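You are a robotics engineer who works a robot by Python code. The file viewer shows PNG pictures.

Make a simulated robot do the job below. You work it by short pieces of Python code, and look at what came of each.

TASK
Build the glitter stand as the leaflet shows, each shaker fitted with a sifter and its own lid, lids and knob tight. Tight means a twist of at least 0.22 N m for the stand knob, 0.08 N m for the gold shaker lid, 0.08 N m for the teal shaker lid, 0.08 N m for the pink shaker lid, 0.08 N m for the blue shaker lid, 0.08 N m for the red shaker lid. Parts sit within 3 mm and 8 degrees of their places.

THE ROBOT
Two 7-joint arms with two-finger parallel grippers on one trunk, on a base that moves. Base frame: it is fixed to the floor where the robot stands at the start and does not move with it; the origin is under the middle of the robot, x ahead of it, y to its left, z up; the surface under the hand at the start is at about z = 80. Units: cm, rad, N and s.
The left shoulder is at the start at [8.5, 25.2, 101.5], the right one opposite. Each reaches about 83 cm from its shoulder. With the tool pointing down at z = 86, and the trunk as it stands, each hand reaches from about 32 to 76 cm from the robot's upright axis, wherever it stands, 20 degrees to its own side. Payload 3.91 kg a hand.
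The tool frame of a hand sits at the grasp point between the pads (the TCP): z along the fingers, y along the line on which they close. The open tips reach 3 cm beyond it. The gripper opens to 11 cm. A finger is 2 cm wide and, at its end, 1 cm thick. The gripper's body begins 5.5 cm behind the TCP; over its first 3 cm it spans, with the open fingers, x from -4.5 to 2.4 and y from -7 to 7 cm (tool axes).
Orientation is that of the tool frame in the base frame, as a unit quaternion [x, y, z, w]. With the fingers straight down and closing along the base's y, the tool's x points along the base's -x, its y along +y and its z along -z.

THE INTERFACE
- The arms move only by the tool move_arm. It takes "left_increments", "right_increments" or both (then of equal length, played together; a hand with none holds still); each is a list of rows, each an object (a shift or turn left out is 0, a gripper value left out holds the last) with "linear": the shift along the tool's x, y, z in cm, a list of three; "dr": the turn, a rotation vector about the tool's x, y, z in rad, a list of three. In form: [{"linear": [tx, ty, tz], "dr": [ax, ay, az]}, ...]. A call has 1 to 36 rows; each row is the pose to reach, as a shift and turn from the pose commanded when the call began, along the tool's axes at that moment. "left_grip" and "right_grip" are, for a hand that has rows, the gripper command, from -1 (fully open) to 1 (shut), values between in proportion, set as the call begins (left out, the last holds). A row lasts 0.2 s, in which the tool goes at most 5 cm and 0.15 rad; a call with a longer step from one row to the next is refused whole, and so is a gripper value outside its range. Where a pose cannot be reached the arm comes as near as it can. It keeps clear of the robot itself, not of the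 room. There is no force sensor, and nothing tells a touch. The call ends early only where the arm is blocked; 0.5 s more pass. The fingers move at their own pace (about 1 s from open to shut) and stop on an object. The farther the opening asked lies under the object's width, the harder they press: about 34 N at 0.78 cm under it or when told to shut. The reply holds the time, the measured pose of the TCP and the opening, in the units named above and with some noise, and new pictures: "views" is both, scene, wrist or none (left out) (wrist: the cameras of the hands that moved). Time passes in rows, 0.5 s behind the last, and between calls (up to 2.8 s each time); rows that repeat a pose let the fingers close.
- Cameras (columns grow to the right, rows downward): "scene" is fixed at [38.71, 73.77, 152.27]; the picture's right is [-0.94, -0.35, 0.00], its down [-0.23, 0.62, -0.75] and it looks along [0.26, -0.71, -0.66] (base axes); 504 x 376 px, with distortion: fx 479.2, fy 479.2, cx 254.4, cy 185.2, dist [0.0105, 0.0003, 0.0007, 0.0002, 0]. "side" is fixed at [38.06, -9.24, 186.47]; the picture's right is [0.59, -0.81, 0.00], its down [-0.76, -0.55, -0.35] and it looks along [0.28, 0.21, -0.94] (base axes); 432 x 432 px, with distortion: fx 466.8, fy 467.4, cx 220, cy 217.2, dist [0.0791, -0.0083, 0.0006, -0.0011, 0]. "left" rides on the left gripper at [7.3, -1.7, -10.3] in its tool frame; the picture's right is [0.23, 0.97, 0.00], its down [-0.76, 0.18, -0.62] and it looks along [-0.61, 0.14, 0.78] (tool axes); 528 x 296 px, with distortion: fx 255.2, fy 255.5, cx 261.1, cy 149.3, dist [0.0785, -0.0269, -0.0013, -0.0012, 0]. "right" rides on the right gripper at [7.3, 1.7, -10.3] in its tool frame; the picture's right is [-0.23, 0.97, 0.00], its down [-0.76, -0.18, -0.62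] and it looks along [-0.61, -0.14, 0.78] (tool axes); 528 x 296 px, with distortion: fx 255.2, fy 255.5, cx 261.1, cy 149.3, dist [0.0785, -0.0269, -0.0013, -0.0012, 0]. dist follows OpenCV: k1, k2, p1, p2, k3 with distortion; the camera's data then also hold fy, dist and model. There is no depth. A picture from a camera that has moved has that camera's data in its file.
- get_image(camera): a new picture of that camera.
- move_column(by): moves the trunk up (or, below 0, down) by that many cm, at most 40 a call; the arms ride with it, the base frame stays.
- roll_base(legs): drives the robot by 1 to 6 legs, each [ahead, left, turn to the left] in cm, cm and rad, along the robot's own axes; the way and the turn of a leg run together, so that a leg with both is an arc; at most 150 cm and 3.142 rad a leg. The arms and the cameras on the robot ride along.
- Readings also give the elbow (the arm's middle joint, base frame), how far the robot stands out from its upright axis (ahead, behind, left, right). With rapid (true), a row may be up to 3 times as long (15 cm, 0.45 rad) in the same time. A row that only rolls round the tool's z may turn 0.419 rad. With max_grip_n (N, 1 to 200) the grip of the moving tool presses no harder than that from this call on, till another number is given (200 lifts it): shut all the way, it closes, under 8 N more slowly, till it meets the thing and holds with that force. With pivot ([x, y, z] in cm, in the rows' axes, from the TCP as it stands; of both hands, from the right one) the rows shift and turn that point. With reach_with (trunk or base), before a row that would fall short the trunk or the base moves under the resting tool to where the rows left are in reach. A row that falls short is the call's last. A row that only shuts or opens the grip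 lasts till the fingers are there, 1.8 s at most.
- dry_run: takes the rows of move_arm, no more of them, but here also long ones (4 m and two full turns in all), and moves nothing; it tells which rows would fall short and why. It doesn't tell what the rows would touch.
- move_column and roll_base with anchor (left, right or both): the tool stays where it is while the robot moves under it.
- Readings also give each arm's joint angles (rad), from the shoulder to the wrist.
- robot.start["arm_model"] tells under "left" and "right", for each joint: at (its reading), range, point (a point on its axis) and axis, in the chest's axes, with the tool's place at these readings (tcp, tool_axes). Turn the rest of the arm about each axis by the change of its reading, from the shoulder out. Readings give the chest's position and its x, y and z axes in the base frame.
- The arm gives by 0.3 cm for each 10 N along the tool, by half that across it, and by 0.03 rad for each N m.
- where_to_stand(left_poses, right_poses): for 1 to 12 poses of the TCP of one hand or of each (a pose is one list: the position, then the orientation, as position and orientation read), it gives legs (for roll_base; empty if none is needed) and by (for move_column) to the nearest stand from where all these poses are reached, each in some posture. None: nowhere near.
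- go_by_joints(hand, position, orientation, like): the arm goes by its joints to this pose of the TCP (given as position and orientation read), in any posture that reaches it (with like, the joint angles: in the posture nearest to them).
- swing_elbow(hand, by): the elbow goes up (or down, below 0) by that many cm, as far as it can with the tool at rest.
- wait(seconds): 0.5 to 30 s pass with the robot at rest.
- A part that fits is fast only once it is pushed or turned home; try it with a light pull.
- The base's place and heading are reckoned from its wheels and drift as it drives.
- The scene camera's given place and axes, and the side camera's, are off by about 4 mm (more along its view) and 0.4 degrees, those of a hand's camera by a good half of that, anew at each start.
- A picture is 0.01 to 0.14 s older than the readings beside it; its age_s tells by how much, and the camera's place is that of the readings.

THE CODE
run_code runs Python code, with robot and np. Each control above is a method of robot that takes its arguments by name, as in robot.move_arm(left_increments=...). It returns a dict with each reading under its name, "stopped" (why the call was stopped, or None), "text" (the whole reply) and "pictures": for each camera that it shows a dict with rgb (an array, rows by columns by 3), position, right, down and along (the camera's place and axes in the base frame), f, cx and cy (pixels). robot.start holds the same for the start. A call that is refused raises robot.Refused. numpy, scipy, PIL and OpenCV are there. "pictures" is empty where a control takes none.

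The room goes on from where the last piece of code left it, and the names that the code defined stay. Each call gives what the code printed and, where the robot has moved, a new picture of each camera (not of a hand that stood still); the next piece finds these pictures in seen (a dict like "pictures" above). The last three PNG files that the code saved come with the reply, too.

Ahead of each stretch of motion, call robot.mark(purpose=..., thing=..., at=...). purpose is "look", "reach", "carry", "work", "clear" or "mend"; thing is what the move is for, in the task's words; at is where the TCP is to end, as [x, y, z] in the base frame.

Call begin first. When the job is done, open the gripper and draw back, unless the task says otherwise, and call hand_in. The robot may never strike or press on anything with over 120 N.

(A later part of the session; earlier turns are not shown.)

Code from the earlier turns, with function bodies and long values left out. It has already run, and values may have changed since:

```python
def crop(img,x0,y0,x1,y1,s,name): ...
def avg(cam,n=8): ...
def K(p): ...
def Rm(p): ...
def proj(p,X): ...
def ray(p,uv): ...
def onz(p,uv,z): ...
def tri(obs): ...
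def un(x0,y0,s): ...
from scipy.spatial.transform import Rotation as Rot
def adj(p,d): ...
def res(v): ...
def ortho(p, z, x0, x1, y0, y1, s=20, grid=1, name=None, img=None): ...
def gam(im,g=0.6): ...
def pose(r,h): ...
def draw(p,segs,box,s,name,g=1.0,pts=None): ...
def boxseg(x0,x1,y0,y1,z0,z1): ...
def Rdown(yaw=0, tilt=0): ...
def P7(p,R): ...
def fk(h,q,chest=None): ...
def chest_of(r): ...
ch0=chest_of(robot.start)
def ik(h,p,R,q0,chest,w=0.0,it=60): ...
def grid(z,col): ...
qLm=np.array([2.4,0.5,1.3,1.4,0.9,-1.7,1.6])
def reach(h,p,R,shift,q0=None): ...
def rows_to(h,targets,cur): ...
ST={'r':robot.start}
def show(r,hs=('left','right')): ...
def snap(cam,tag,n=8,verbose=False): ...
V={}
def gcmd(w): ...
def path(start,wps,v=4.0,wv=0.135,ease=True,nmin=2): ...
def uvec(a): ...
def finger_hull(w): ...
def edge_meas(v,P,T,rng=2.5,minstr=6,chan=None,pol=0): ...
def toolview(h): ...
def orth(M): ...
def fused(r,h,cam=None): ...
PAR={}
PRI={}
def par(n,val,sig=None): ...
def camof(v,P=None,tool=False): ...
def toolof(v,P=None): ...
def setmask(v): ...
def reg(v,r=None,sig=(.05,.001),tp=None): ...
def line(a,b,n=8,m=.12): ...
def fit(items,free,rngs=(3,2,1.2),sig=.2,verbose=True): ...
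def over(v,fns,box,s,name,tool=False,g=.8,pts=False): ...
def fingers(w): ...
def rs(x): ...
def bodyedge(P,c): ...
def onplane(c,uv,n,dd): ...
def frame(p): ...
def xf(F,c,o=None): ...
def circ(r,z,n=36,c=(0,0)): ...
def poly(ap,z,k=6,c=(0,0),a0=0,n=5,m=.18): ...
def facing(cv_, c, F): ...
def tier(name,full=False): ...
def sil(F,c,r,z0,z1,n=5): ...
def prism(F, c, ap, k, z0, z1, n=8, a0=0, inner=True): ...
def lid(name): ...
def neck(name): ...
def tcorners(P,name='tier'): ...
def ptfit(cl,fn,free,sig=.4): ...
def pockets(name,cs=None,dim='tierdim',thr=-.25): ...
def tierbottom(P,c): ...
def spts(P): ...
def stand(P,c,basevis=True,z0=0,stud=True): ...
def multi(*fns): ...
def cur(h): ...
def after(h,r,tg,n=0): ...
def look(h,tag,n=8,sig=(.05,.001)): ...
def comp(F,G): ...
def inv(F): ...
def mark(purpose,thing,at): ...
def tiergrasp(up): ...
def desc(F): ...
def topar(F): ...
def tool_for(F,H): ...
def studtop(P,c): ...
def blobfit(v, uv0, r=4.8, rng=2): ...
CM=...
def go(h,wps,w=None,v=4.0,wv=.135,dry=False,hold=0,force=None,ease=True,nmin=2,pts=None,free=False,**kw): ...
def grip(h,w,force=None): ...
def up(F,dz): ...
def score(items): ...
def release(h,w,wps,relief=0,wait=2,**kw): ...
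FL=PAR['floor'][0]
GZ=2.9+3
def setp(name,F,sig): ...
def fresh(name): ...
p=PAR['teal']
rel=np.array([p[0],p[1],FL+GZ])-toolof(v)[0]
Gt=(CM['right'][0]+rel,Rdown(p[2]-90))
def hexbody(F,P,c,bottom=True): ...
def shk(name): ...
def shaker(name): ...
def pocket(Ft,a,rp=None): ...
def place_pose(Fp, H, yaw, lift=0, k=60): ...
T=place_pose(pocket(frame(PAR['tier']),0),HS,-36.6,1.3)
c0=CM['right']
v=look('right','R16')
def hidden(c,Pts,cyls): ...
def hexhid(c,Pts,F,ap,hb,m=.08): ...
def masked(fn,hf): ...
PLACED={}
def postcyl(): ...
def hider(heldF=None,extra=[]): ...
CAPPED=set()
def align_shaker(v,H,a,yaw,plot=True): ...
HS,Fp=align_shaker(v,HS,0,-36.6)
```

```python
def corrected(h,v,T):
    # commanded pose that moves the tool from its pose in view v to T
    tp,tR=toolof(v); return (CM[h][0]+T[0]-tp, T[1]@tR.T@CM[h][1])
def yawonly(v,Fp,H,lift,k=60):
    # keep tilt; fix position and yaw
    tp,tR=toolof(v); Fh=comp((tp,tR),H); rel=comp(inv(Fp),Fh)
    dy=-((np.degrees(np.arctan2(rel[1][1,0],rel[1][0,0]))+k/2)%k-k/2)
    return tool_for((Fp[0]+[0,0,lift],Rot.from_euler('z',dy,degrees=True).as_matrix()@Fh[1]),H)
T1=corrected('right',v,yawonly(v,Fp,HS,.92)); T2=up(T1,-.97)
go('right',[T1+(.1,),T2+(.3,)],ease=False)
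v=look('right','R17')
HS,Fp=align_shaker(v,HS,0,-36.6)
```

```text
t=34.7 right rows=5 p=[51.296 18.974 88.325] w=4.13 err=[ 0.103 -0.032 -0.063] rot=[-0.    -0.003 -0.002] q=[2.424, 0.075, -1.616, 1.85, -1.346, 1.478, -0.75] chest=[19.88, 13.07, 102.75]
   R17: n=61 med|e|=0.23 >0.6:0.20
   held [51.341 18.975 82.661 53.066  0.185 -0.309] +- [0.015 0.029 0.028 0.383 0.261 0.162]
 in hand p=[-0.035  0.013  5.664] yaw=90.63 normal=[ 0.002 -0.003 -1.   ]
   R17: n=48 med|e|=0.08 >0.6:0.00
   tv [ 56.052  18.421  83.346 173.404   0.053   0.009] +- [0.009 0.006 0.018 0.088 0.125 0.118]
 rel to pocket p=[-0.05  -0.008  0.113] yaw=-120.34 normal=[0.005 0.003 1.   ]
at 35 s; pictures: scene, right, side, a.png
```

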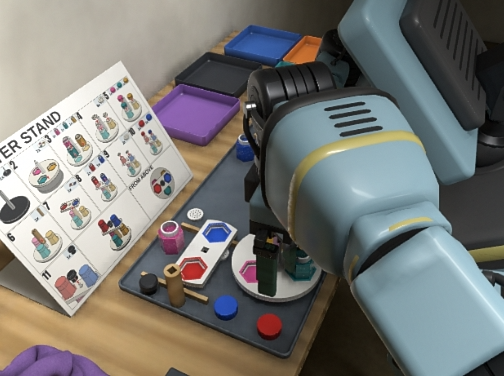

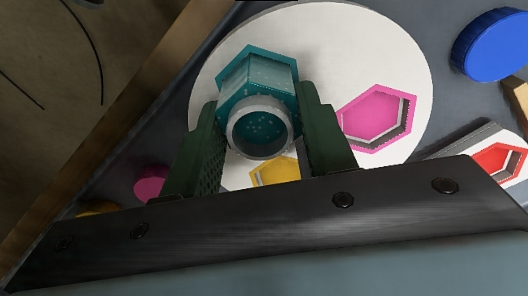

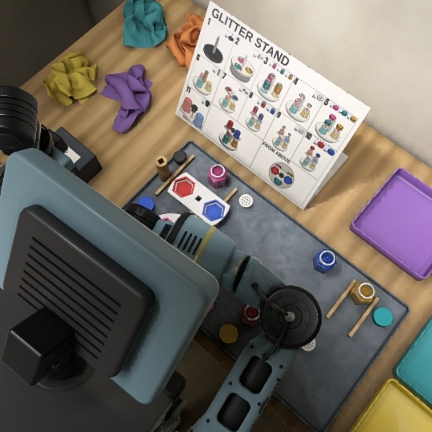

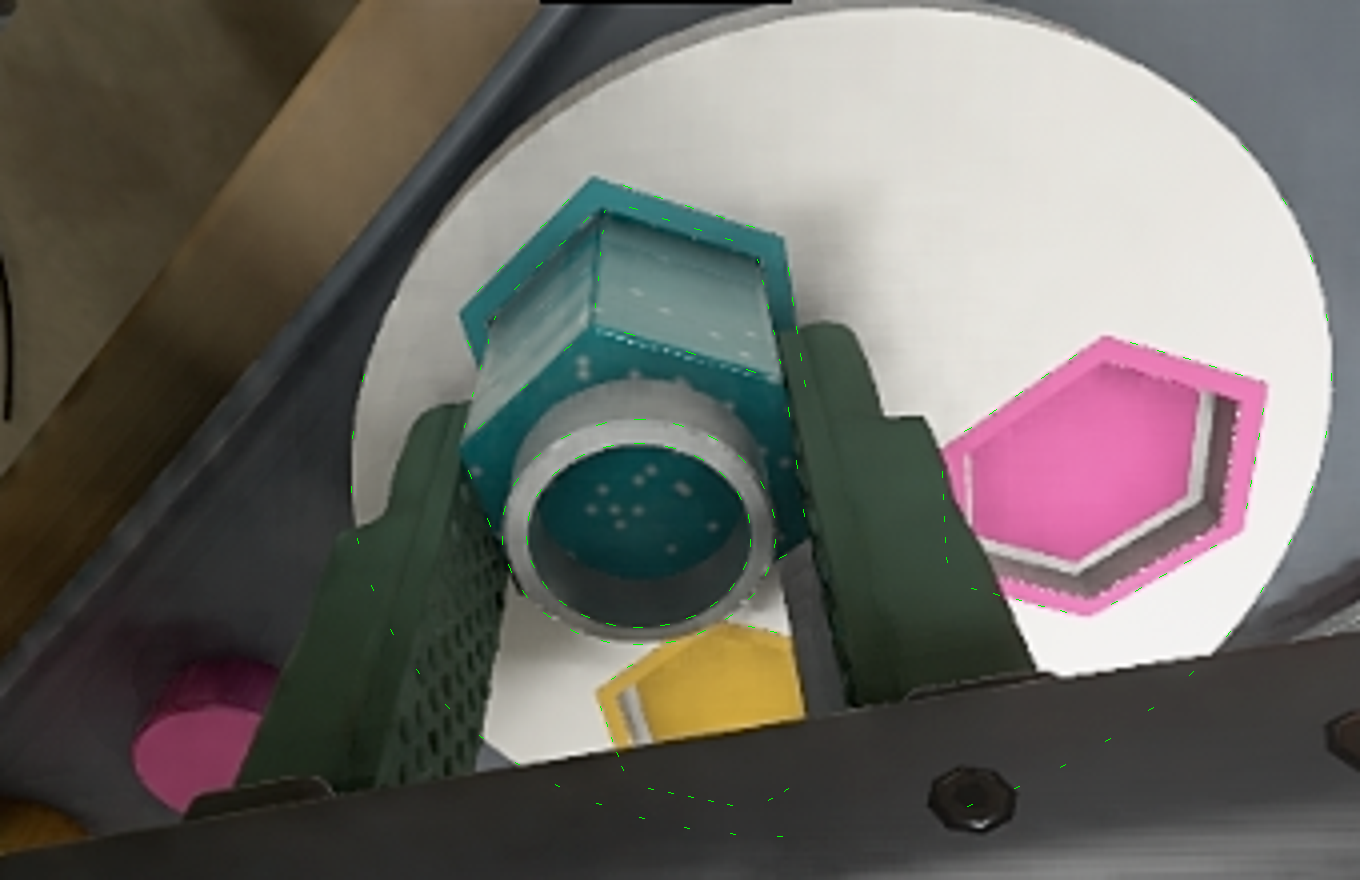

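```python
PAR['tier'][:4]=[55.97,18.47,83.33,173.4]
PLACED['teal']=0
FL=80.66; PAR['floor'][0]=FL
c0=CM['right']
mark('clear','teal shaker',c0[0]+[0,0,5])
release('right',6.0,[up(c0,5)],relief=-.05,v=2.)
p=PAR['gold']; Gt=(np.array([p[0],p[1],FL+GZ]),Rdown(p[2]-30))
mark('reach','gold shaker',Gt[0])
go('right',[(np.array([50.5,11,95.]),Rdown(-30)),(np.array([60,-6,95.]),Rdown(-12)),up(Gt,4.5)],w=6.5,v=4.5)
v=look('right','R18')
fit([(v,shaker('gold'))],['gold'],(3,1.8,1.2))
over(v,[shaker('gold'),shaker('blue'),lid('teallid')],(100,0,440,220),4,'a.png')
```

```text
t=36.8 right rows=7 p=[51.168 18.98  93.348] w=6.03 err=[-0.025 -0.026 -0.04 ] rot=[-0.    -0.003 -0.002] q=[2.487, 0.079, -1.531, 1.812, -1.26, 1.557, -0.771] chest=[19.88, 13.08, 102.75]
t=40.0 right rows=13 p=[ 72.8   -22.603  90.99 ] w=6.53 err=[-0.031  0.038 -0.07 ] rot=[-0.002 -0.002 -0.001] q=[2.306, 0.864, -1.517, 1.393, -1.517, 1.733, -2.697] chest=[19.87, 13.07, 102.89]
   R18: n=83 med|e|=0.15 >0.6:0.02
   gold [ 72.938 -22.526  35.321] +- [0.006 0.006 0.329]
at 40 s; pictures: scene, right, side, a.png
```

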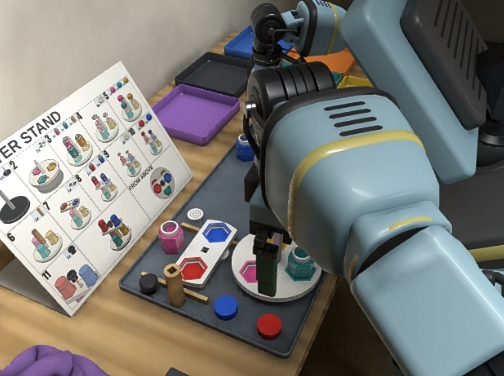

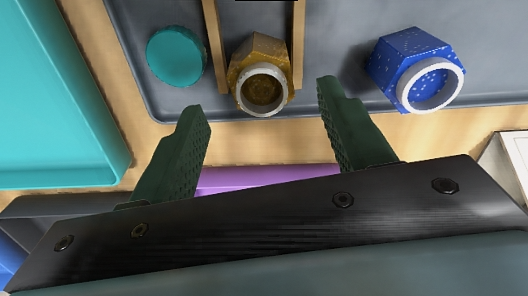

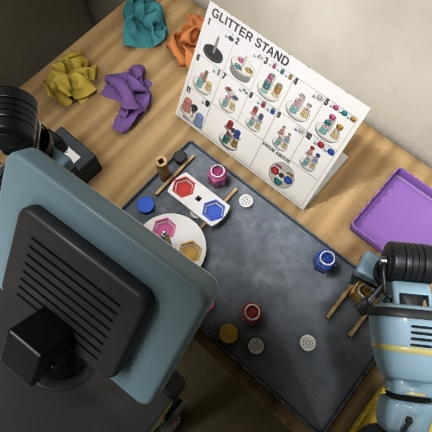

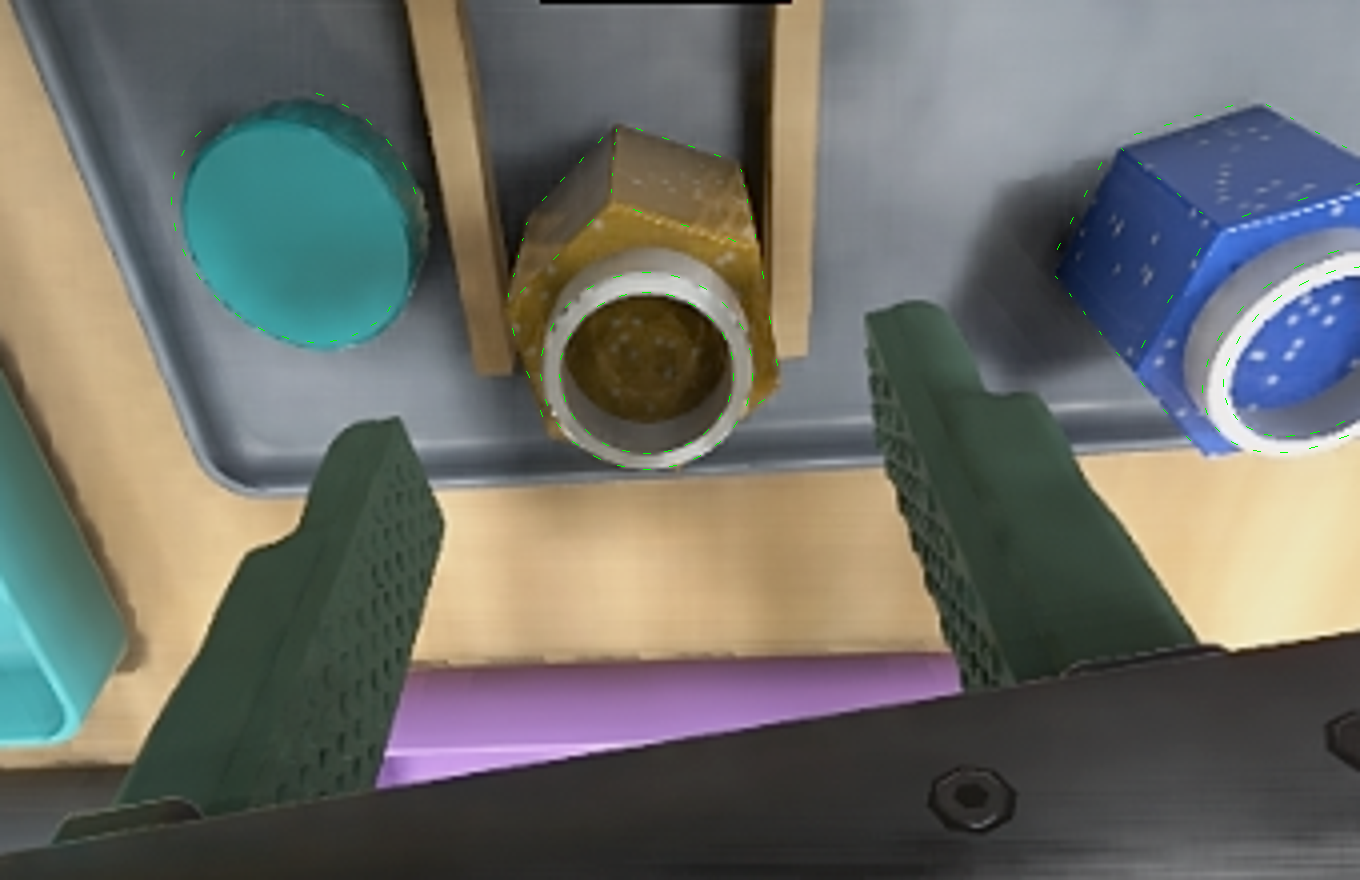

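```python
def pick_shaker(h,v,name,dyaw,tag,gz=5.8):
    p=PAR[name]; T=(np.array([p[0],p[1],FL+gz]),Rdown(p[2]+dyaw))
    G=(CM[h][0]+T[0]-toolof(v)[0],T[1])
    go(h,[G],v=1.5); grip(h,0,20)
    v=look(h,tag)
    setp('held',frame([p[0],p[1],FL,p[2]]),[.5,.5,.3,5,1,1])
    fit([(v,shk('held'))],['held'],(3,1.8,1.2))
    H=comp(inv(toolof(v)),frame(PAR['held'])); print(' in hand',desc(H)); return H,v
HS,v=pick_shaker('right',v,'gold',-30,'R19')
assert 3.9<ST['r']['right_grip_width']<4.3
T=place_pose(pocket(frame(PAR['tier']),120),HS,-36.6,1.25); print(T[0])
mark('carry','gold shaker',T[0]-[0,0,1.25])
c0=CM['right']
go('right',[up(c0,3)+(1.5,),(np.array([68,-18,94.]),Rdown(0),3.5),(np.array([61.5,3,94.]),Rdown(-28),4),(T[0]+[.5,-1.2,1.8],T[1],2.5),T+(1.,)])
v=look('right','R20')
HS,Fp=align_shaker(v,HS,120,-36.6)
```

```text
t=41.4 right rows=5 p=[ 72.987 -22.559  86.504] w=6.53 err=[ 0.018  0.005 -0.025] rot=[-0.002 -0.    -0.001] q=[2.227, 0.871, -1.531, 1.414, -1.553, 1.653, -2.691] chest=[19.87, 13.07, 102.89]
t=42.8 right rows=1 p=[ 73.02  -22.607  86.501] w=4.13 err=[ 0.051 -0.044 -0.029] rot=[-0.002 -0.001 -0.002] q=[2.227, 0.873, -1.531, 1.414, -1.555, 1.651, -2.691] chest=[19.87, 13.07, 102.89]
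   R19: n=62 med|e|=0.12 >0.6:0.10
   held [ 72.946 -22.622  80.701  35.057  -0.046  -0.034] +- [0.014 0.013 0.026 0.305 0.147 0.152]
 in hand p=[0.082 0.004 5.8  ] yaw=150.14 normal=[-0.001 -0.001 -1.   ]
[57.938 14.027 89.58 ]
t=46.7 right rows=18 p=[57.962 14.083 89.516] w=4.13 err=[ 0.024  0.056 -0.065] rot=[ 0.002 -0.    -0.004] q=[2.361, 0.223, -1.566, 1.763, -1.389, 1.58, -0.962] chest=[19.82, 13.05, 102.75]
   R20: n=63 med|e|=0.18 >0.6:0.05
   held [57.901 14.133 83.701 -5.69   0.152  0.048] +- [0.012 0.019 0.026 0.307 0.178 0.159]
 in hand p=[ 0.076 -0.001  5.814] yaw=148.99 normal=[-0.002 -0.001 -1.   ]
   R20: n=30 med|e|=0.06 >0.6:0.00
   tv [ 55.94   18.519  83.399 173.265  -0.009   0.021] +- [0.01  0.011 0.019 0.118 0.141 0.135]
 rel to pocket p=[-0.065 -0.025  1.103] yaw=-178.95 normal=[-0.001  0.003  1.   ]
at 47 s; pictures: scene, right, side, a.png
```

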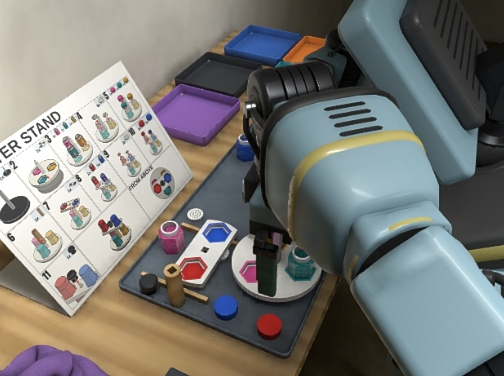

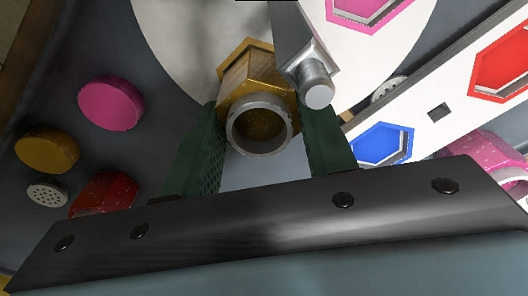

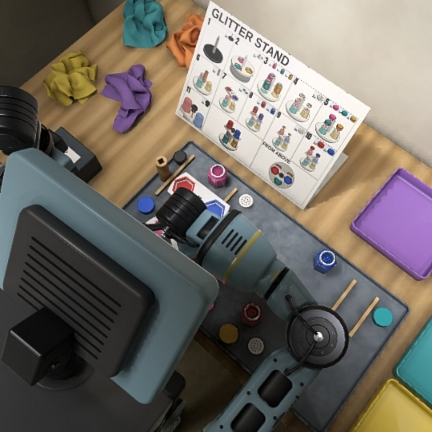

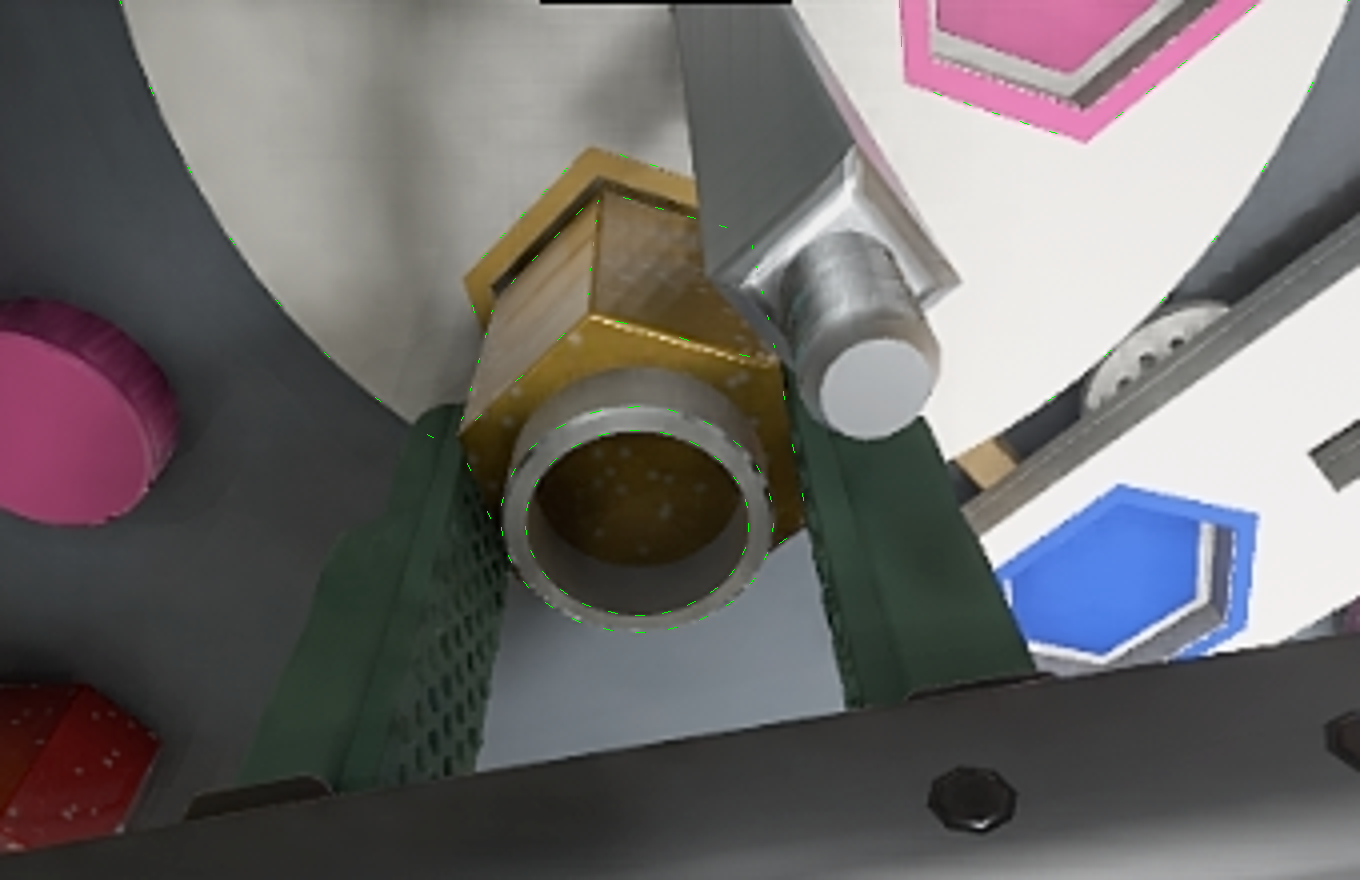

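```python
def square(H,k=30):
    # flats lie on the pads: y=0, yaw a multiple of k
    y=np.degrees(np.arctan2(H[1][1,0],H[1][0,0])); dy=np.round(y/k)*k-y
    return (np.array([H[0][0],0,H[0][2]]),Rot.from_euler('z',dy,degrees=True).as_matrix()@H[1])
HS=square(HS)
T1=corrected('right',v,yawonly(v,Fp,HS,1.0)); T2=up(T1,-1.02)
go('right',[T1+(.1,),T2+(.3,)],ease=False)
v=look('right','R21')
HS,Fp=align_shaker(v,HS,120,-36.6)
```

```text
t=47.9 right rows=5 p=[57.809 13.98  88.462] w=4.13 err=[-0.06  -0.028  0.005] rot=[ 0.002 -0.001 -0.001] q=[2.346, 0.223, -1.576, 1.772, -1.407, 1.567, -0.956] chest=[19.81, 13.04, 102.75]
   R21: n=56 med|e|=0.19 >0.6:0.14
   held [57.803 13.954 82.622 -5.443 -0.47  -0.427] +- [0.02  0.051 0.033 0.386 0.438 0.185]
 in hand p=[-0.008 -0.031  5.84 ] yaw=148.90 normal=[ 0.01   0.003 -1.   ]
   R21: n=32 med|e|=0.06 >0.6:0.00
   tv [ 55.877  18.409  83.338 173.368  -0.014   0.015] +- [0.009 0.009 0.016 0.105 0.137 0.129]
 rel to pocket p=[-0.031  0.051  0.084] yaw=-178.81 normal=[ 0.009 -0.007  1.   ]
at 48 s; pictures: scene, right, side, a.png
```

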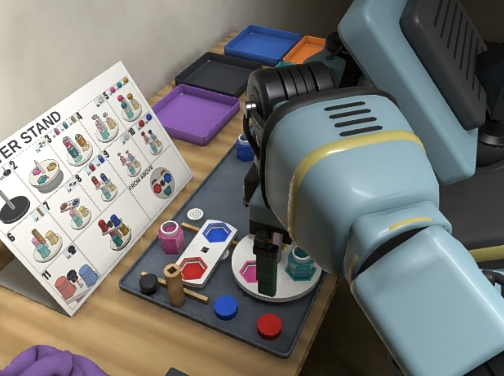

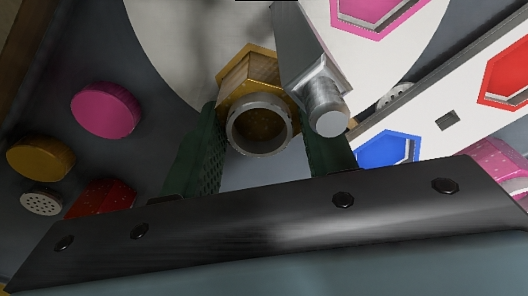

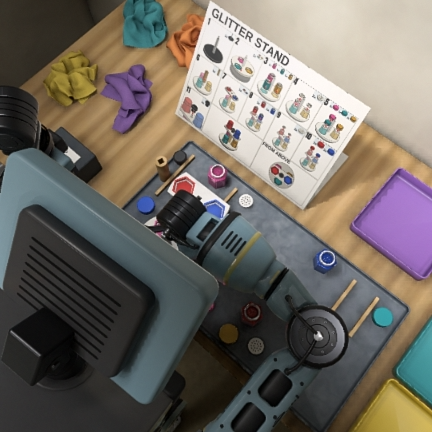

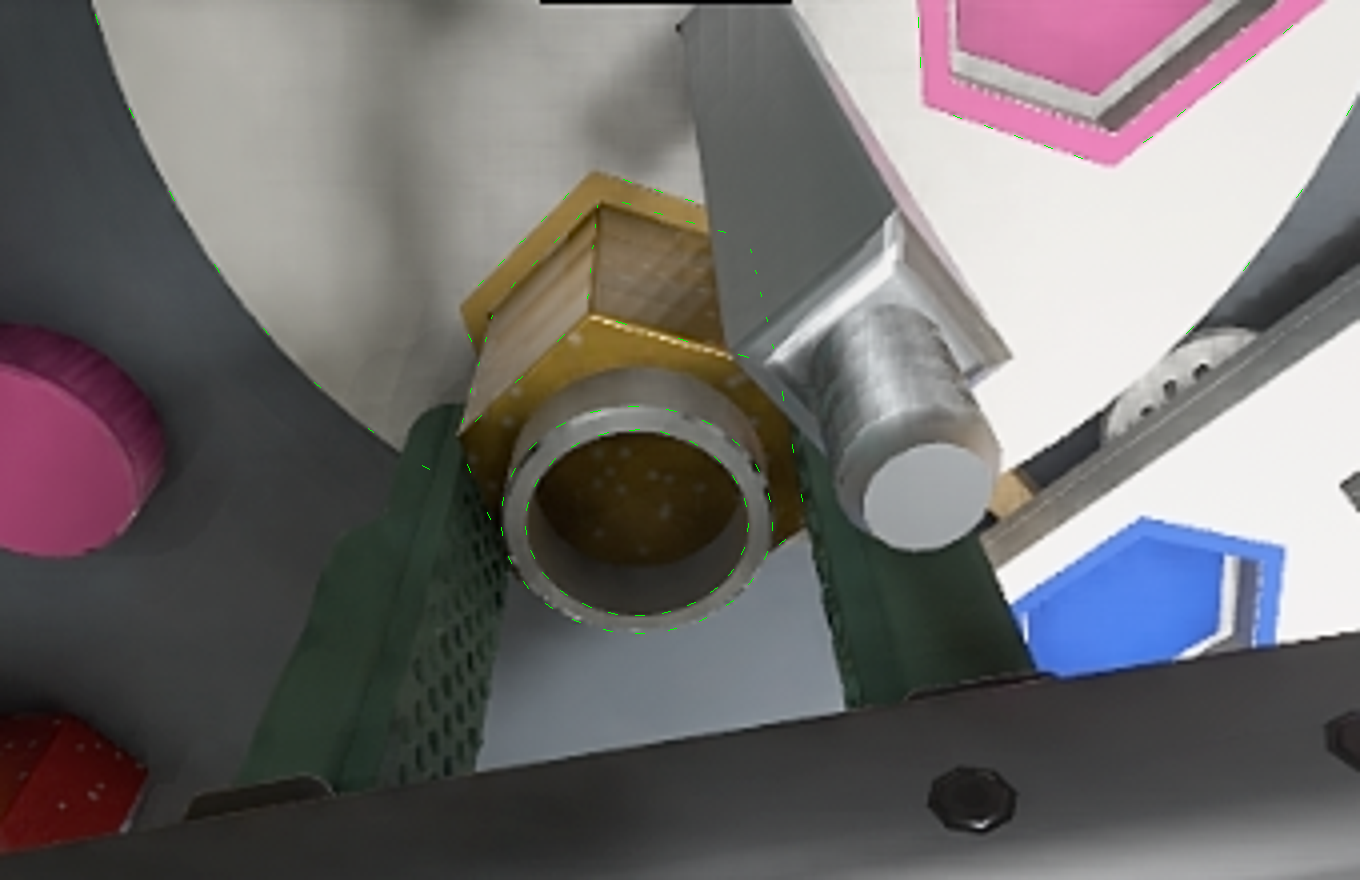

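```python
PLACED['gold']=120
c0=CM['right']
mark('clear','gold shaker',c0[0]+[0,0,5])
release('right',5.6,[up(c0,5)],relief=-.05,v=2.)
s3=onz(camof(V['side0']),[308,343],81.8)[0]; print(s3)
mark('reach','sifter',[s3[0],s3[1],84.5])
go('right',[(np.array([60,5,94.5]),Rdown(-30)),(np.array([58,-11,93.]),Rdown(-15)),(np.array([s3[0],s3[1],88.]),Rdown(-10),3)],w=5.0,v=4.5)
v=look('right','R22')
crop(gam(v['rgb'],.7),150,0,480,170,5,'a.png')
sd=snap('side','side22',4)
```

```text
t=49.9 right rows=7 p=[57.847 13.943 93.394] w=5.62 err=[-0.022 -0.066 -0.064] rot=[ 0.001 -0.002 -0.001] q=[2.412, 0.218, -1.508, 1.735, -1.33, 1.642, -0.972] chest=[19.81, 13.05, 102.75]
[ 56.956 -18.852  81.8  ]
t=52.7 right rows=11 p=[ 56.87  -18.859  87.771] w=5.04 err=[-0.086 -0.007 -0.229] rot=[-0.002 -0.003 -0.003] q=[2.262, 1.189, -1.503, 2.131, -1.47, 1.677, -2.016] chest=[19.76, 13.05, 102.98]
at 53 s; pictures: scene, right, side, a.png
```

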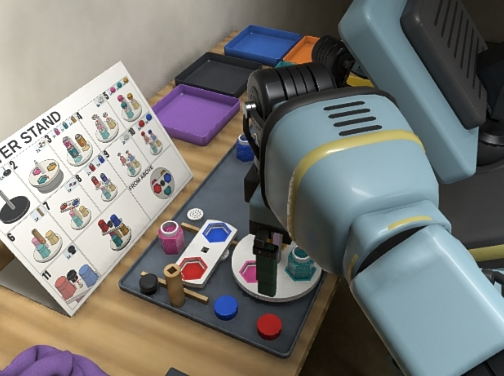

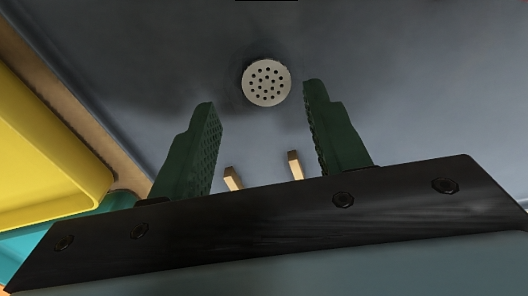

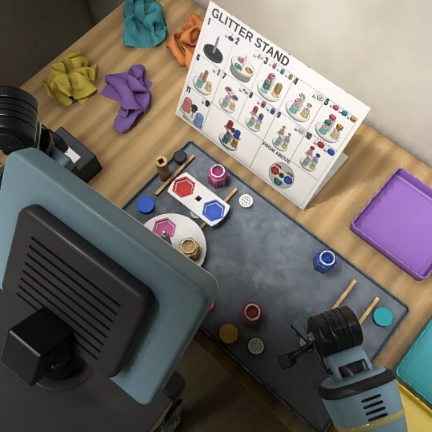

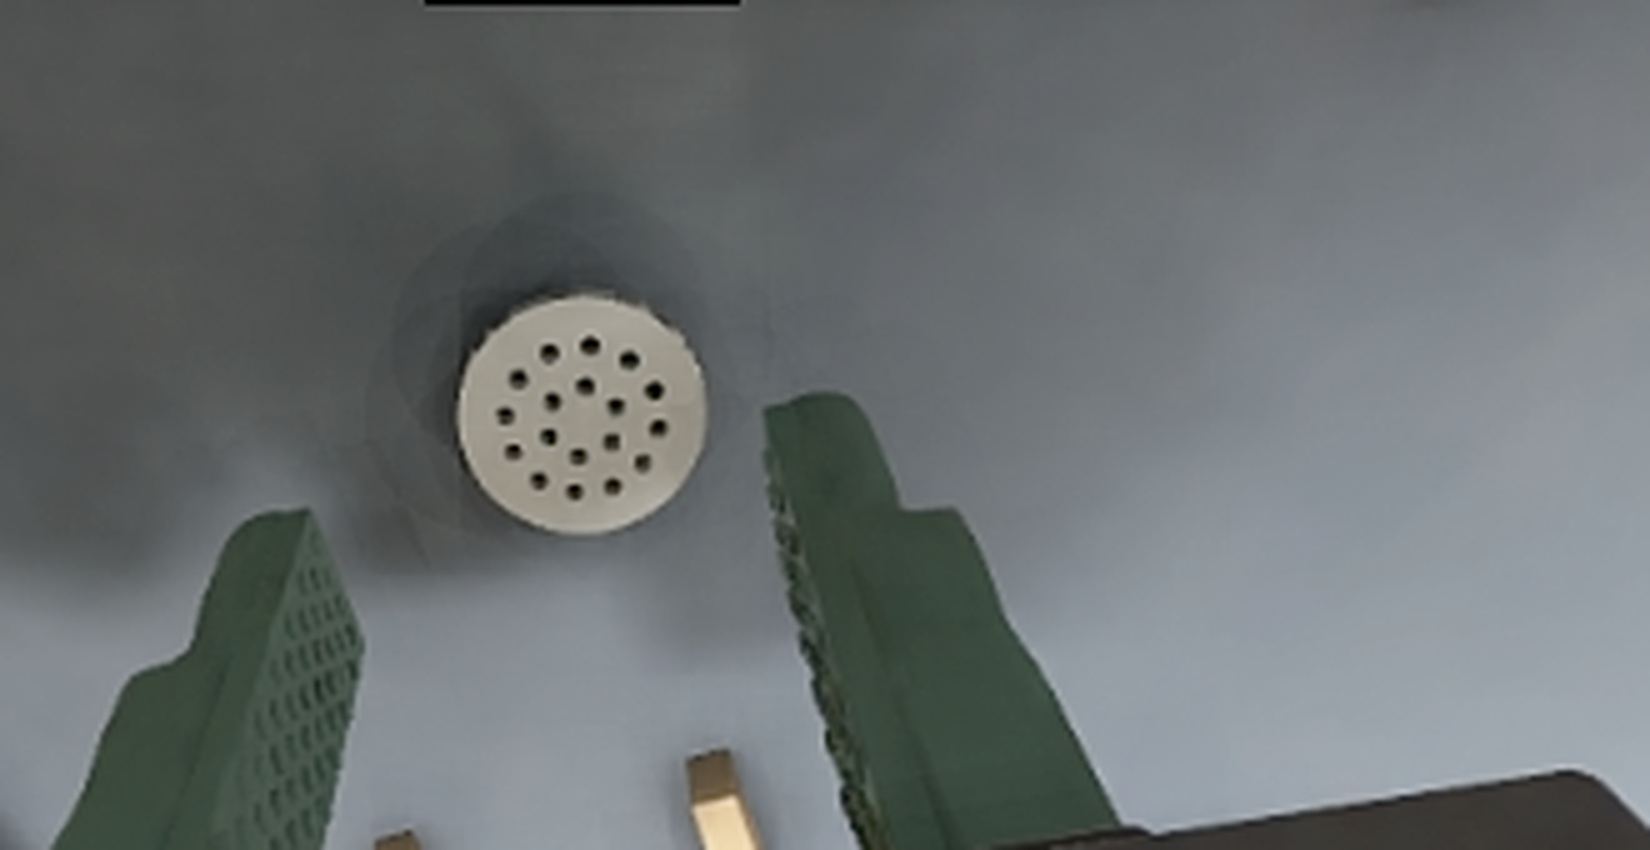

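```python
chN=(np.array([19.85,13.04,102.72]),ch0[1])
qL0=np.array(ST['r']['left_joint angles'])
p=PAR['pink']; Gp=(np.array([p[0],p[1],FL+5.8]),Rdown(p[2]-30))
for tgt in ([72,24,102],[75,21,100],[66,27,104]):
    q1,e,a,el=ik('left',np.array(tgt,float),Gp[1],qLm,chN,w=.1); print(tgt,q1,e,el)
    for s in np.linspace(0,1,9):
        P_,R_,pts,_=fk('left',qL0+(q1-qL0)*s,chN); print('   ',np.round(P_,1),np.round(R_[:,2],2),'el',np.round(pts[3]),'wr',np.round(pts[5]))
```

```text
[72, 24, 102] [ 2.508  0.324 -1.502  1.217  1.81  -1.836  1.337] 3.4809342861069267e-14 [ 52.189  45.999 112.252]
    [ 49.7  36.  109.5] [-0. -0. -1.] el [ 29.  59. 126.] wr [ 50.  36. 128.]
    [ 51.4  47.  112.2] [ 0.15 -0.19 -0.97] el [ 23.  65. 121.] wr [ 49.  51. 131.]
    [ 52.1  55.7 110.1] [ 0.24 -0.38 -0.89] el [ 21.  70. 113.] wr [ 48.  63. 127.]
    [ 54.7  59.4 104.8] [ 0.25 -0.55 -0.79] el [ 23.  71. 104.] wr [ 50.  70. 120.]
    [59.6 57.1 99.5] [ 0.17 -0.68 -0.72] el [29. 71. 98.] wr [ 56.  70. 113.]
    [65.1 49.7 96.7] [ 0.02 -0.71 -0.71] el [37. 67. 96.] wr [ 65.  63. 110.]
    [69.2 39.9 96.7] [-0.11 -0.6  -0.79] el [45. 61. 98.] wr [ 71.  51. 112.]
    [71.2 30.6 98.6] [-0.14 -0.36 -0.92] el [ 51.  54. 104.] wr [ 74.  37. 116.]
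    [ 72.  24. 102.] [ 0. -0. -1.] el [ 52.  46. 112.] wr [ 72.  24. 121.]
[75, 21, 100] [ 2.442  0.187 -1.462  1.016  1.712 -1.837  1.263] 4.4938668397781776e-14 [ 53.528  41.485 110.501]
    [ 49.7  36.  109.5] [-0. -0. -1.] el [ 29.  59. 126.] wr [ 50.  36. 128.]
    [ 52.   47.6 112.5] [ 0.16 -0.21 -0.96] el [ 24.  66. 120.] wr [ 49.  52. 131.]
    [ 53.2  57.2 110. ] [ 0.27 -0.4  -0.88] el [ 22.  70. 112.] wr [ 48.  65. 127.]
    [ 56.3  61.3 103.7] [ 0.28 -0.58 -0.77] el [ 24.  72. 103.] wr [ 51.  72. 118.]
    [61.9 58.5 97.3] [ 0.19 -0.7  -0.69] el [31. 70. 97.] wr [ 58.  72. 110.]
    [68.1 50.  93.8] [ 0.03 -0.73 -0.68] el [39. 66. 94.] wr [ 68.  64. 107.]
    [72.5 38.9 93.6] [-0.12 -0.63 -0.77] el [47. 59. 97.] wr [ 75.  51. 108.]
    [74.4 28.5 95.8] [-0.15 -0.37 -0.92] el [ 53.  51. 103.] wr [ 77.  36. 113.]
    [ 75.  21. 100.] [ 0. -0. -1.] el [ 54.  41. 111.] wr [ 75.  21. 119.]
[66, 27, 104] [ 2.574  0.497 -1.49   1.515  1.913 -1.85   1.482] 3.4809342861069267e-14 [ 49.728  51.481 113.572]
    [ 49.7  36.  109.5] [-0. -0. -1.] el [ 29.  59. 126.] wr [ 50.  36. 128.]
    [ 50.5  46.  111.8] [ 0.13 -0.16 -0.98] el [ 23.  65. 121.] wr [ 48.  49. 130.]
    [ 50.5  53.6 110.2] [ 0.21 -0.34 -0.92] el [ 20.  69. 114.] wr [ 47.  60. 128.]
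    [ 52.2  56.8 106.1] [ 0.22 -0.5  -0.84] el [ 22.  71. 106.] wr [ 48.  66. 122.]
    [ 56.  55. 102.] [ 0.15 -0.62 -0.77] el [ 27.  71. 100.] wr [ 53.  67. 117.]
    [ 60.4  49.  100. ] [ 0.02 -0.65 -0.76] el [35. 69. 98.] wr [ 60.  61. 114.]
    [ 63.7  40.7 100.1] [-0.09 -0.56 -0.82] el [ 42.  64. 100.] wr [ 65.  51. 116.]
    [ 65.4  32.8 101.6] [-0.11 -0.33 -0.94] el [ 48.  58. 106.] wr [ 68.  39. 119.]
    [ 66.  27. 104.] [ 0. -0. -1.] el [ 50.  51. 114.] wr [ 66.  27. 123.]
at 53 s; pictures: none, as the robot has not moved
```

```python
tgt=np.array([71,24,103.]); q1,e,a,el=ik('left',tgt,Gp[1],qLm,chN,w=.1)
mark('reach','pink shaker',Gp[0])
r=robot.go_by_joints(hand='left',position=[float(a) for a in tgt],orientation=[float(a) for a in Rot.from_matrix(Gp[1]).as_quat()],like=[float(a) for a in q1])
ST['r']=r; after('left',r,(tgt,Gp[1])); CM['left']=(tgt,Gp[1]); print(r['left_elbow'],r['right_position'])
v=look('left','L23')
over(v,[shaker('pink')],(0,0,528,220),3,'a.png')
```

```text
t=58.8 left rows=0 p=[ 70.946  24.045 102.924] w=11.01 err=[-0.054  0.045 -0.076] rot=[-0.004  0.002 -0.004] q=[2.492, 0.335, -1.436, 1.246, 1.789, -1.883, 1.367] chest=[19.91, 13.15, 102.79]
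[52.0, 46.36, 111.62] [56.82, -18.88, 87.89]
at 59 s; pictures: scene, left, side, a.png
```

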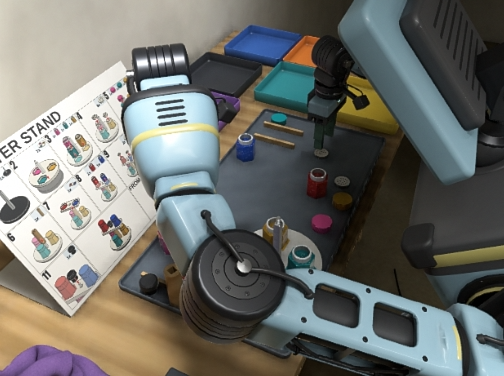

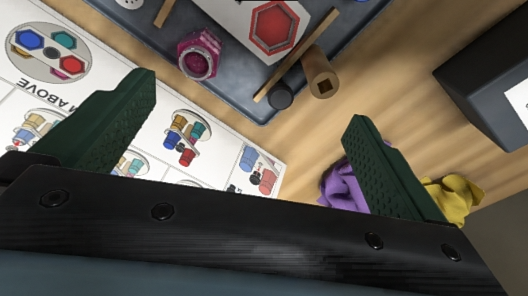

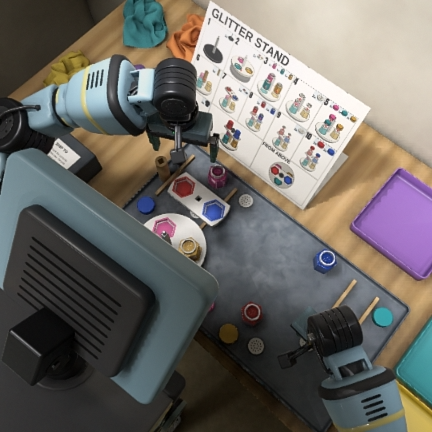

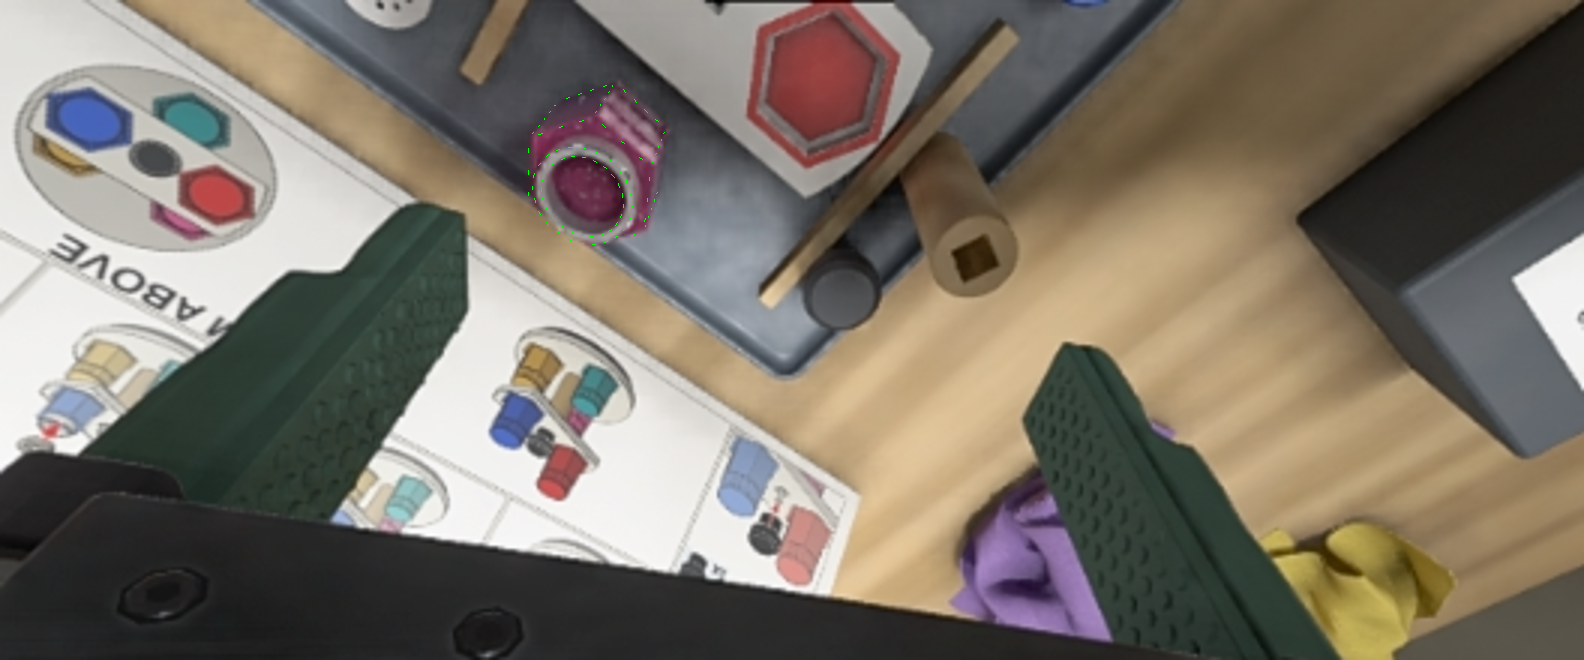

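```python
go('left',[up(Gp,4.5)],w=6.3,v=3.5)
v=look('left','L24')
fit([(v,shaker('pink'))],['pink'],(3,1.8,1.2))
over(v,[shaker('pink')],(100,0,440,220),4,'b.png')
assert np.linalg.norm(PAR['pink'][:2]-Gp[0][:2])<.5
HS,v=pick_shaker('left',v,'pink',-30,'L25')
over(v,[shk('held')],(100,0,440,220),4,'a.png')
```

```text
t=60.5 left rows=6 p=[77.07  20.229 91.007] w=6.31 err=[-0.001  0.112  0.047] rot=[-0.002  0.004 -0.004] q=[2.34, 0.169, -1.583, 0.998, 1.698, -1.67, 1.234] chest=[19.9, 13.16, 102.48]
   L24: n=80 med|e|=0.22 >0.6:0.20
   pink [77.108 20.239 52.004] +- [0.007 0.007 0.39 ]
t=61.9 left rows=5 p=[77.006 20.217 86.399] w=6.31 err=[-0.103  0.091 -0.014] rot=[-0.002  0.003  0.005] q=[2.283, 0.183, -1.627, 1.035, 1.677, -1.592, 1.241] chest=[19.91, 13.16, 102.47]
t=63.2 left rows=1 p=[77.001 20.192 86.472] w=4.14 err=[-0.108  0.065  0.059] rot=[-0.002  0.004 -0.002] q=[2.281, 0.183, -1.625, 1.035, 1.677, -1.592, 1.234] chest=[19.91, 13.16, 102.47]
   L25: n=62 med|e|=0.24 >0.6:0.27
   held [76.998 20.229 80.75  54.928  0.297  0.254] +- [0.018 0.018 0.029 0.406 0.186 0.191]
 in hand p=[-0.035  0.038  5.722] yaw=146.96 normal=[ 0.002 -0.007 -1.   ]
at 63 s; pictures: scene, left, side, b.png, a.png
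```

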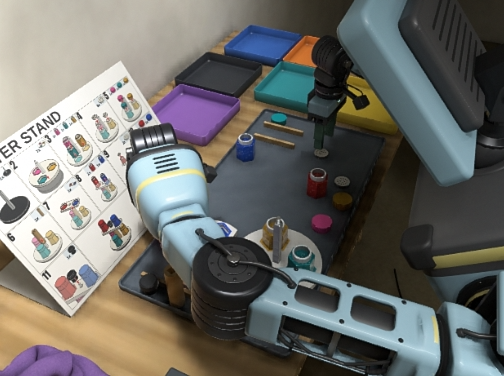

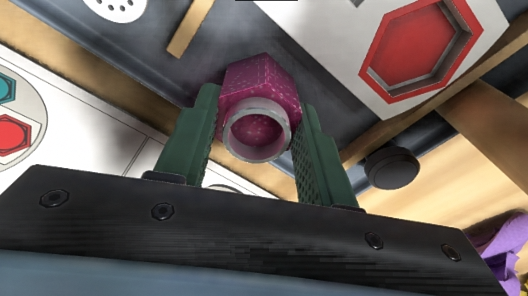

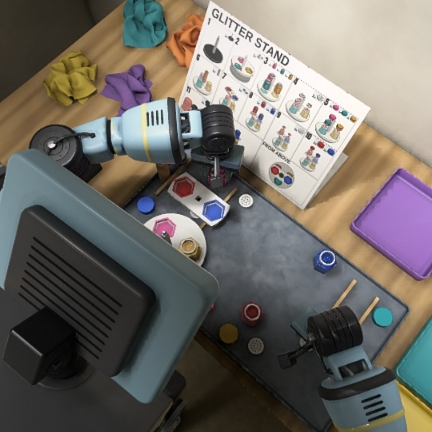

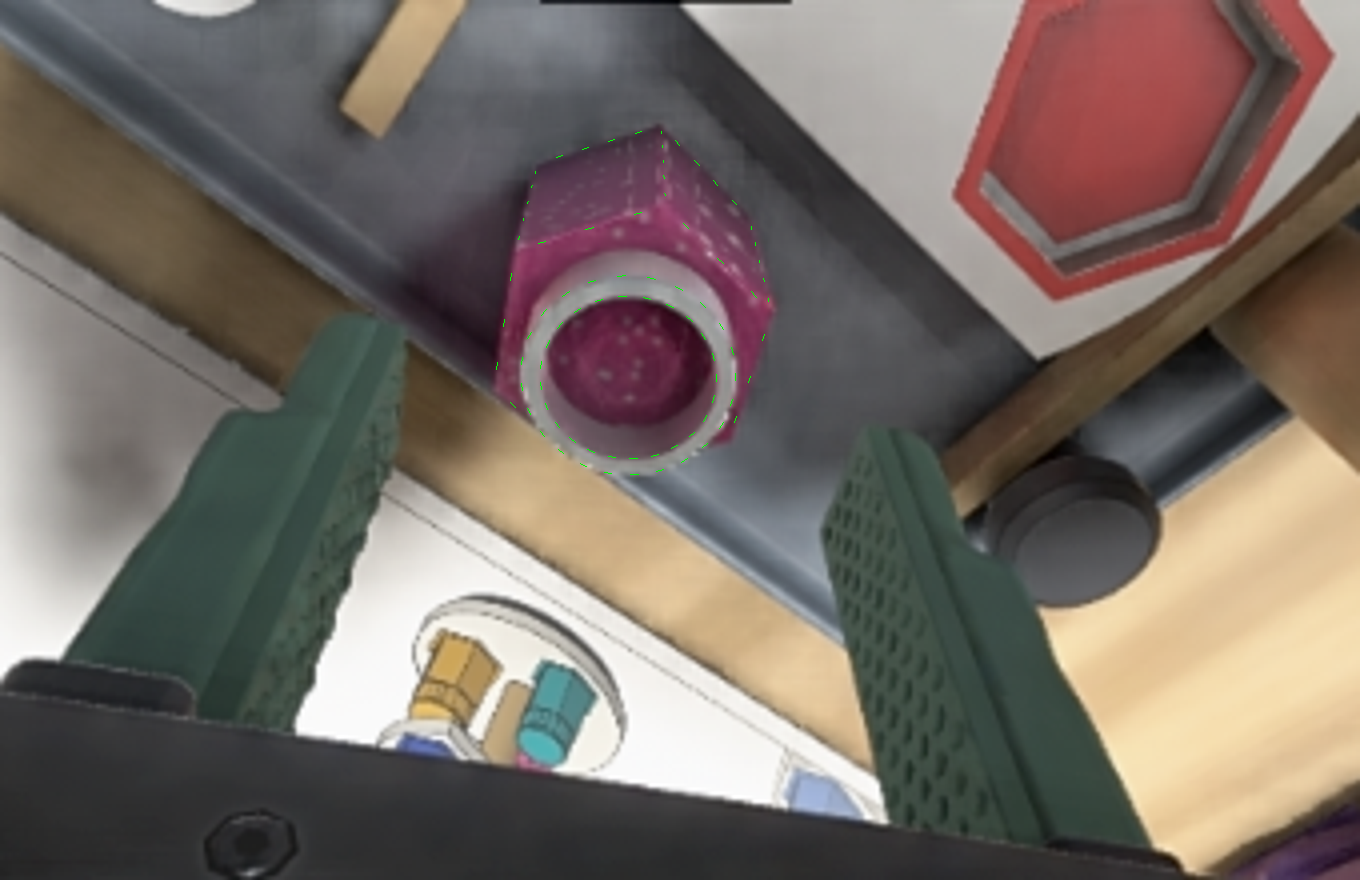

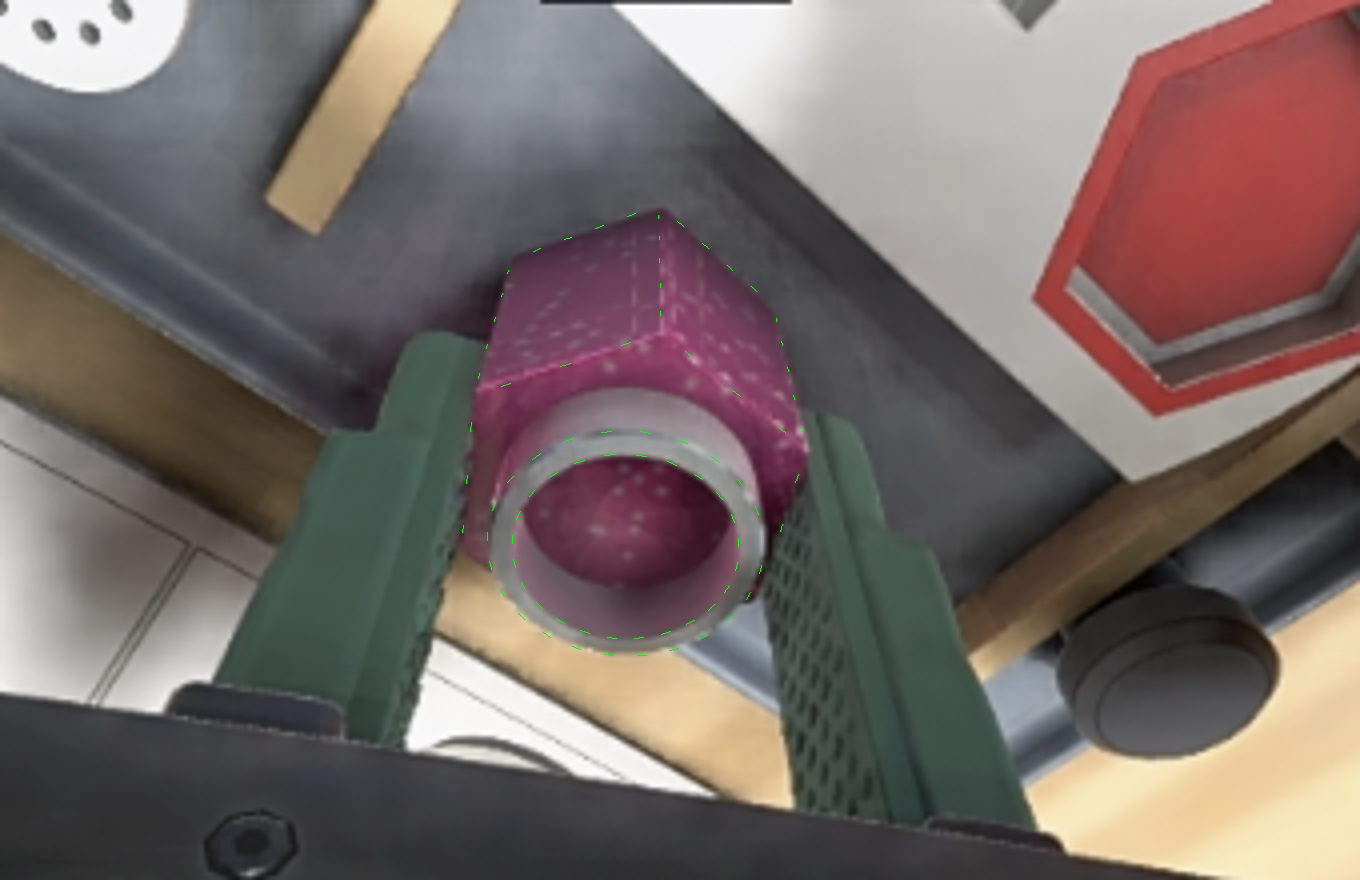

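```python
FLIP=(np.zeros(3),Rdown(0))
def intool(v,model,name):
    # model posed by P[name], given in the flipped tool frame of view v
    def fn(P,c):
        F=comp(comp(toolof(v,P),FLIP),frame(P[name]))
        return model('_')({**P,'_':topar(F)},c)
    return fn
def fit_held(v,H,model,sig,hf=None,sq=True,rngs=(1.8,1.2)):
    p=topar(comp(inv(FLIP),H))
    if sq: p[1]=0; p[3]=np.round(p[3]/30)*30; p[4]=0
    par('ih',p,sig); fn=intool(v,model,'ih')
    if hf: fn=masked(fn,hf)
    fit([(v,fn)],['ih'],rngs); return comp(FLIP,frame(PAR['ih'])),fn
def align_shaker(v,H,a,plot=True,Ft=None,tfn=None,dim='tierdim'):
    H2,f1=fit_held(v,H,shk,[.1,.012,.05,.15,.1,.2],lambda c,p:hidden(c,p,postcyl()))
    Fh=comp(toolof(v),H2)
    par('tv',PAR['tier'],[.4,.4,.2,3,.15,.15])
    fn=masked(tier('tv'),hider(Fh))
    fit([(v,fn)],['tv'],(3,1.8,1.2))
    Fp=pocket(frame(PAR['tv']),a); rel=comp(inv(Fp),Fh); print(' rel to pocket',desc(rel))
    if plot: over(v,[fn,f1],(100,0,440,220),4,'a.png')
    return H2,Fp
HS,_=fit_held(v,HS,shk,[.3,.012,.3,.15,.1,.4]); print(desc(HS))
T=place_pose(pocket(frame(PAR['tier']),240),HS,23.4,1.25); print(T[0])
mark('carry','pink shaker',T[0]-[0,0,1.25])
c0=CM['left']
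go('left',[up(c0,3.5)+(1.5,),(np.array([70,21.5,93.]),Rdown(23),3),(T[0]+[1.3,.6,1.8],T[1],2.5),T+(1.,)])
v=look('left','L26')
HS,Fp=align_shaker(v,HS,240)
```

```text
L25: n=62 med|e|=0.14 >0.6:0.29
   ih [ 0.027  0.    -5.702 30.042 -0.004 -0.144] +- [0.014 0.007 0.027 0.134 0.078 0.149]
p=[-0.027  0.     5.702] yaw=149.96 normal=[ 0.003  0.    -1.   ]
[58.817 22.313 89.482]
t=66.1 left rows=13 p=[58.819 22.35  89.377] w=4.11 err=[ 0.002  0.037 -0.104] rot=[-0.002  0.001 -0.003] q=[2.356, 0.525, -1.566, 1.939, 1.751, -1.6, 1.824] chest=[19.91, 13.14, 102.83]
   L26: n=56 med|e|=0.19 >0.6:0.09
   ih [ 0.01   0.001 -5.684 29.947  0.028 -0.162] +- [0.015 0.007 0.023 0.135 0.079 0.132]
   L26: n=20 med|e|=0.05 >0.6:0.00
   tv [ 55.864  18.465  83.349 173.323  -0.022  -0.011] +- [0.013 0.013 0.023 0.204 0.142 0.143]
 rel to pocket p=[-0.078 -0.037  1.145] yaw=-120.17 normal=[-0.001 -0.001  1.   ]
at 66 s; pictures: scene, left, side, a.png
```

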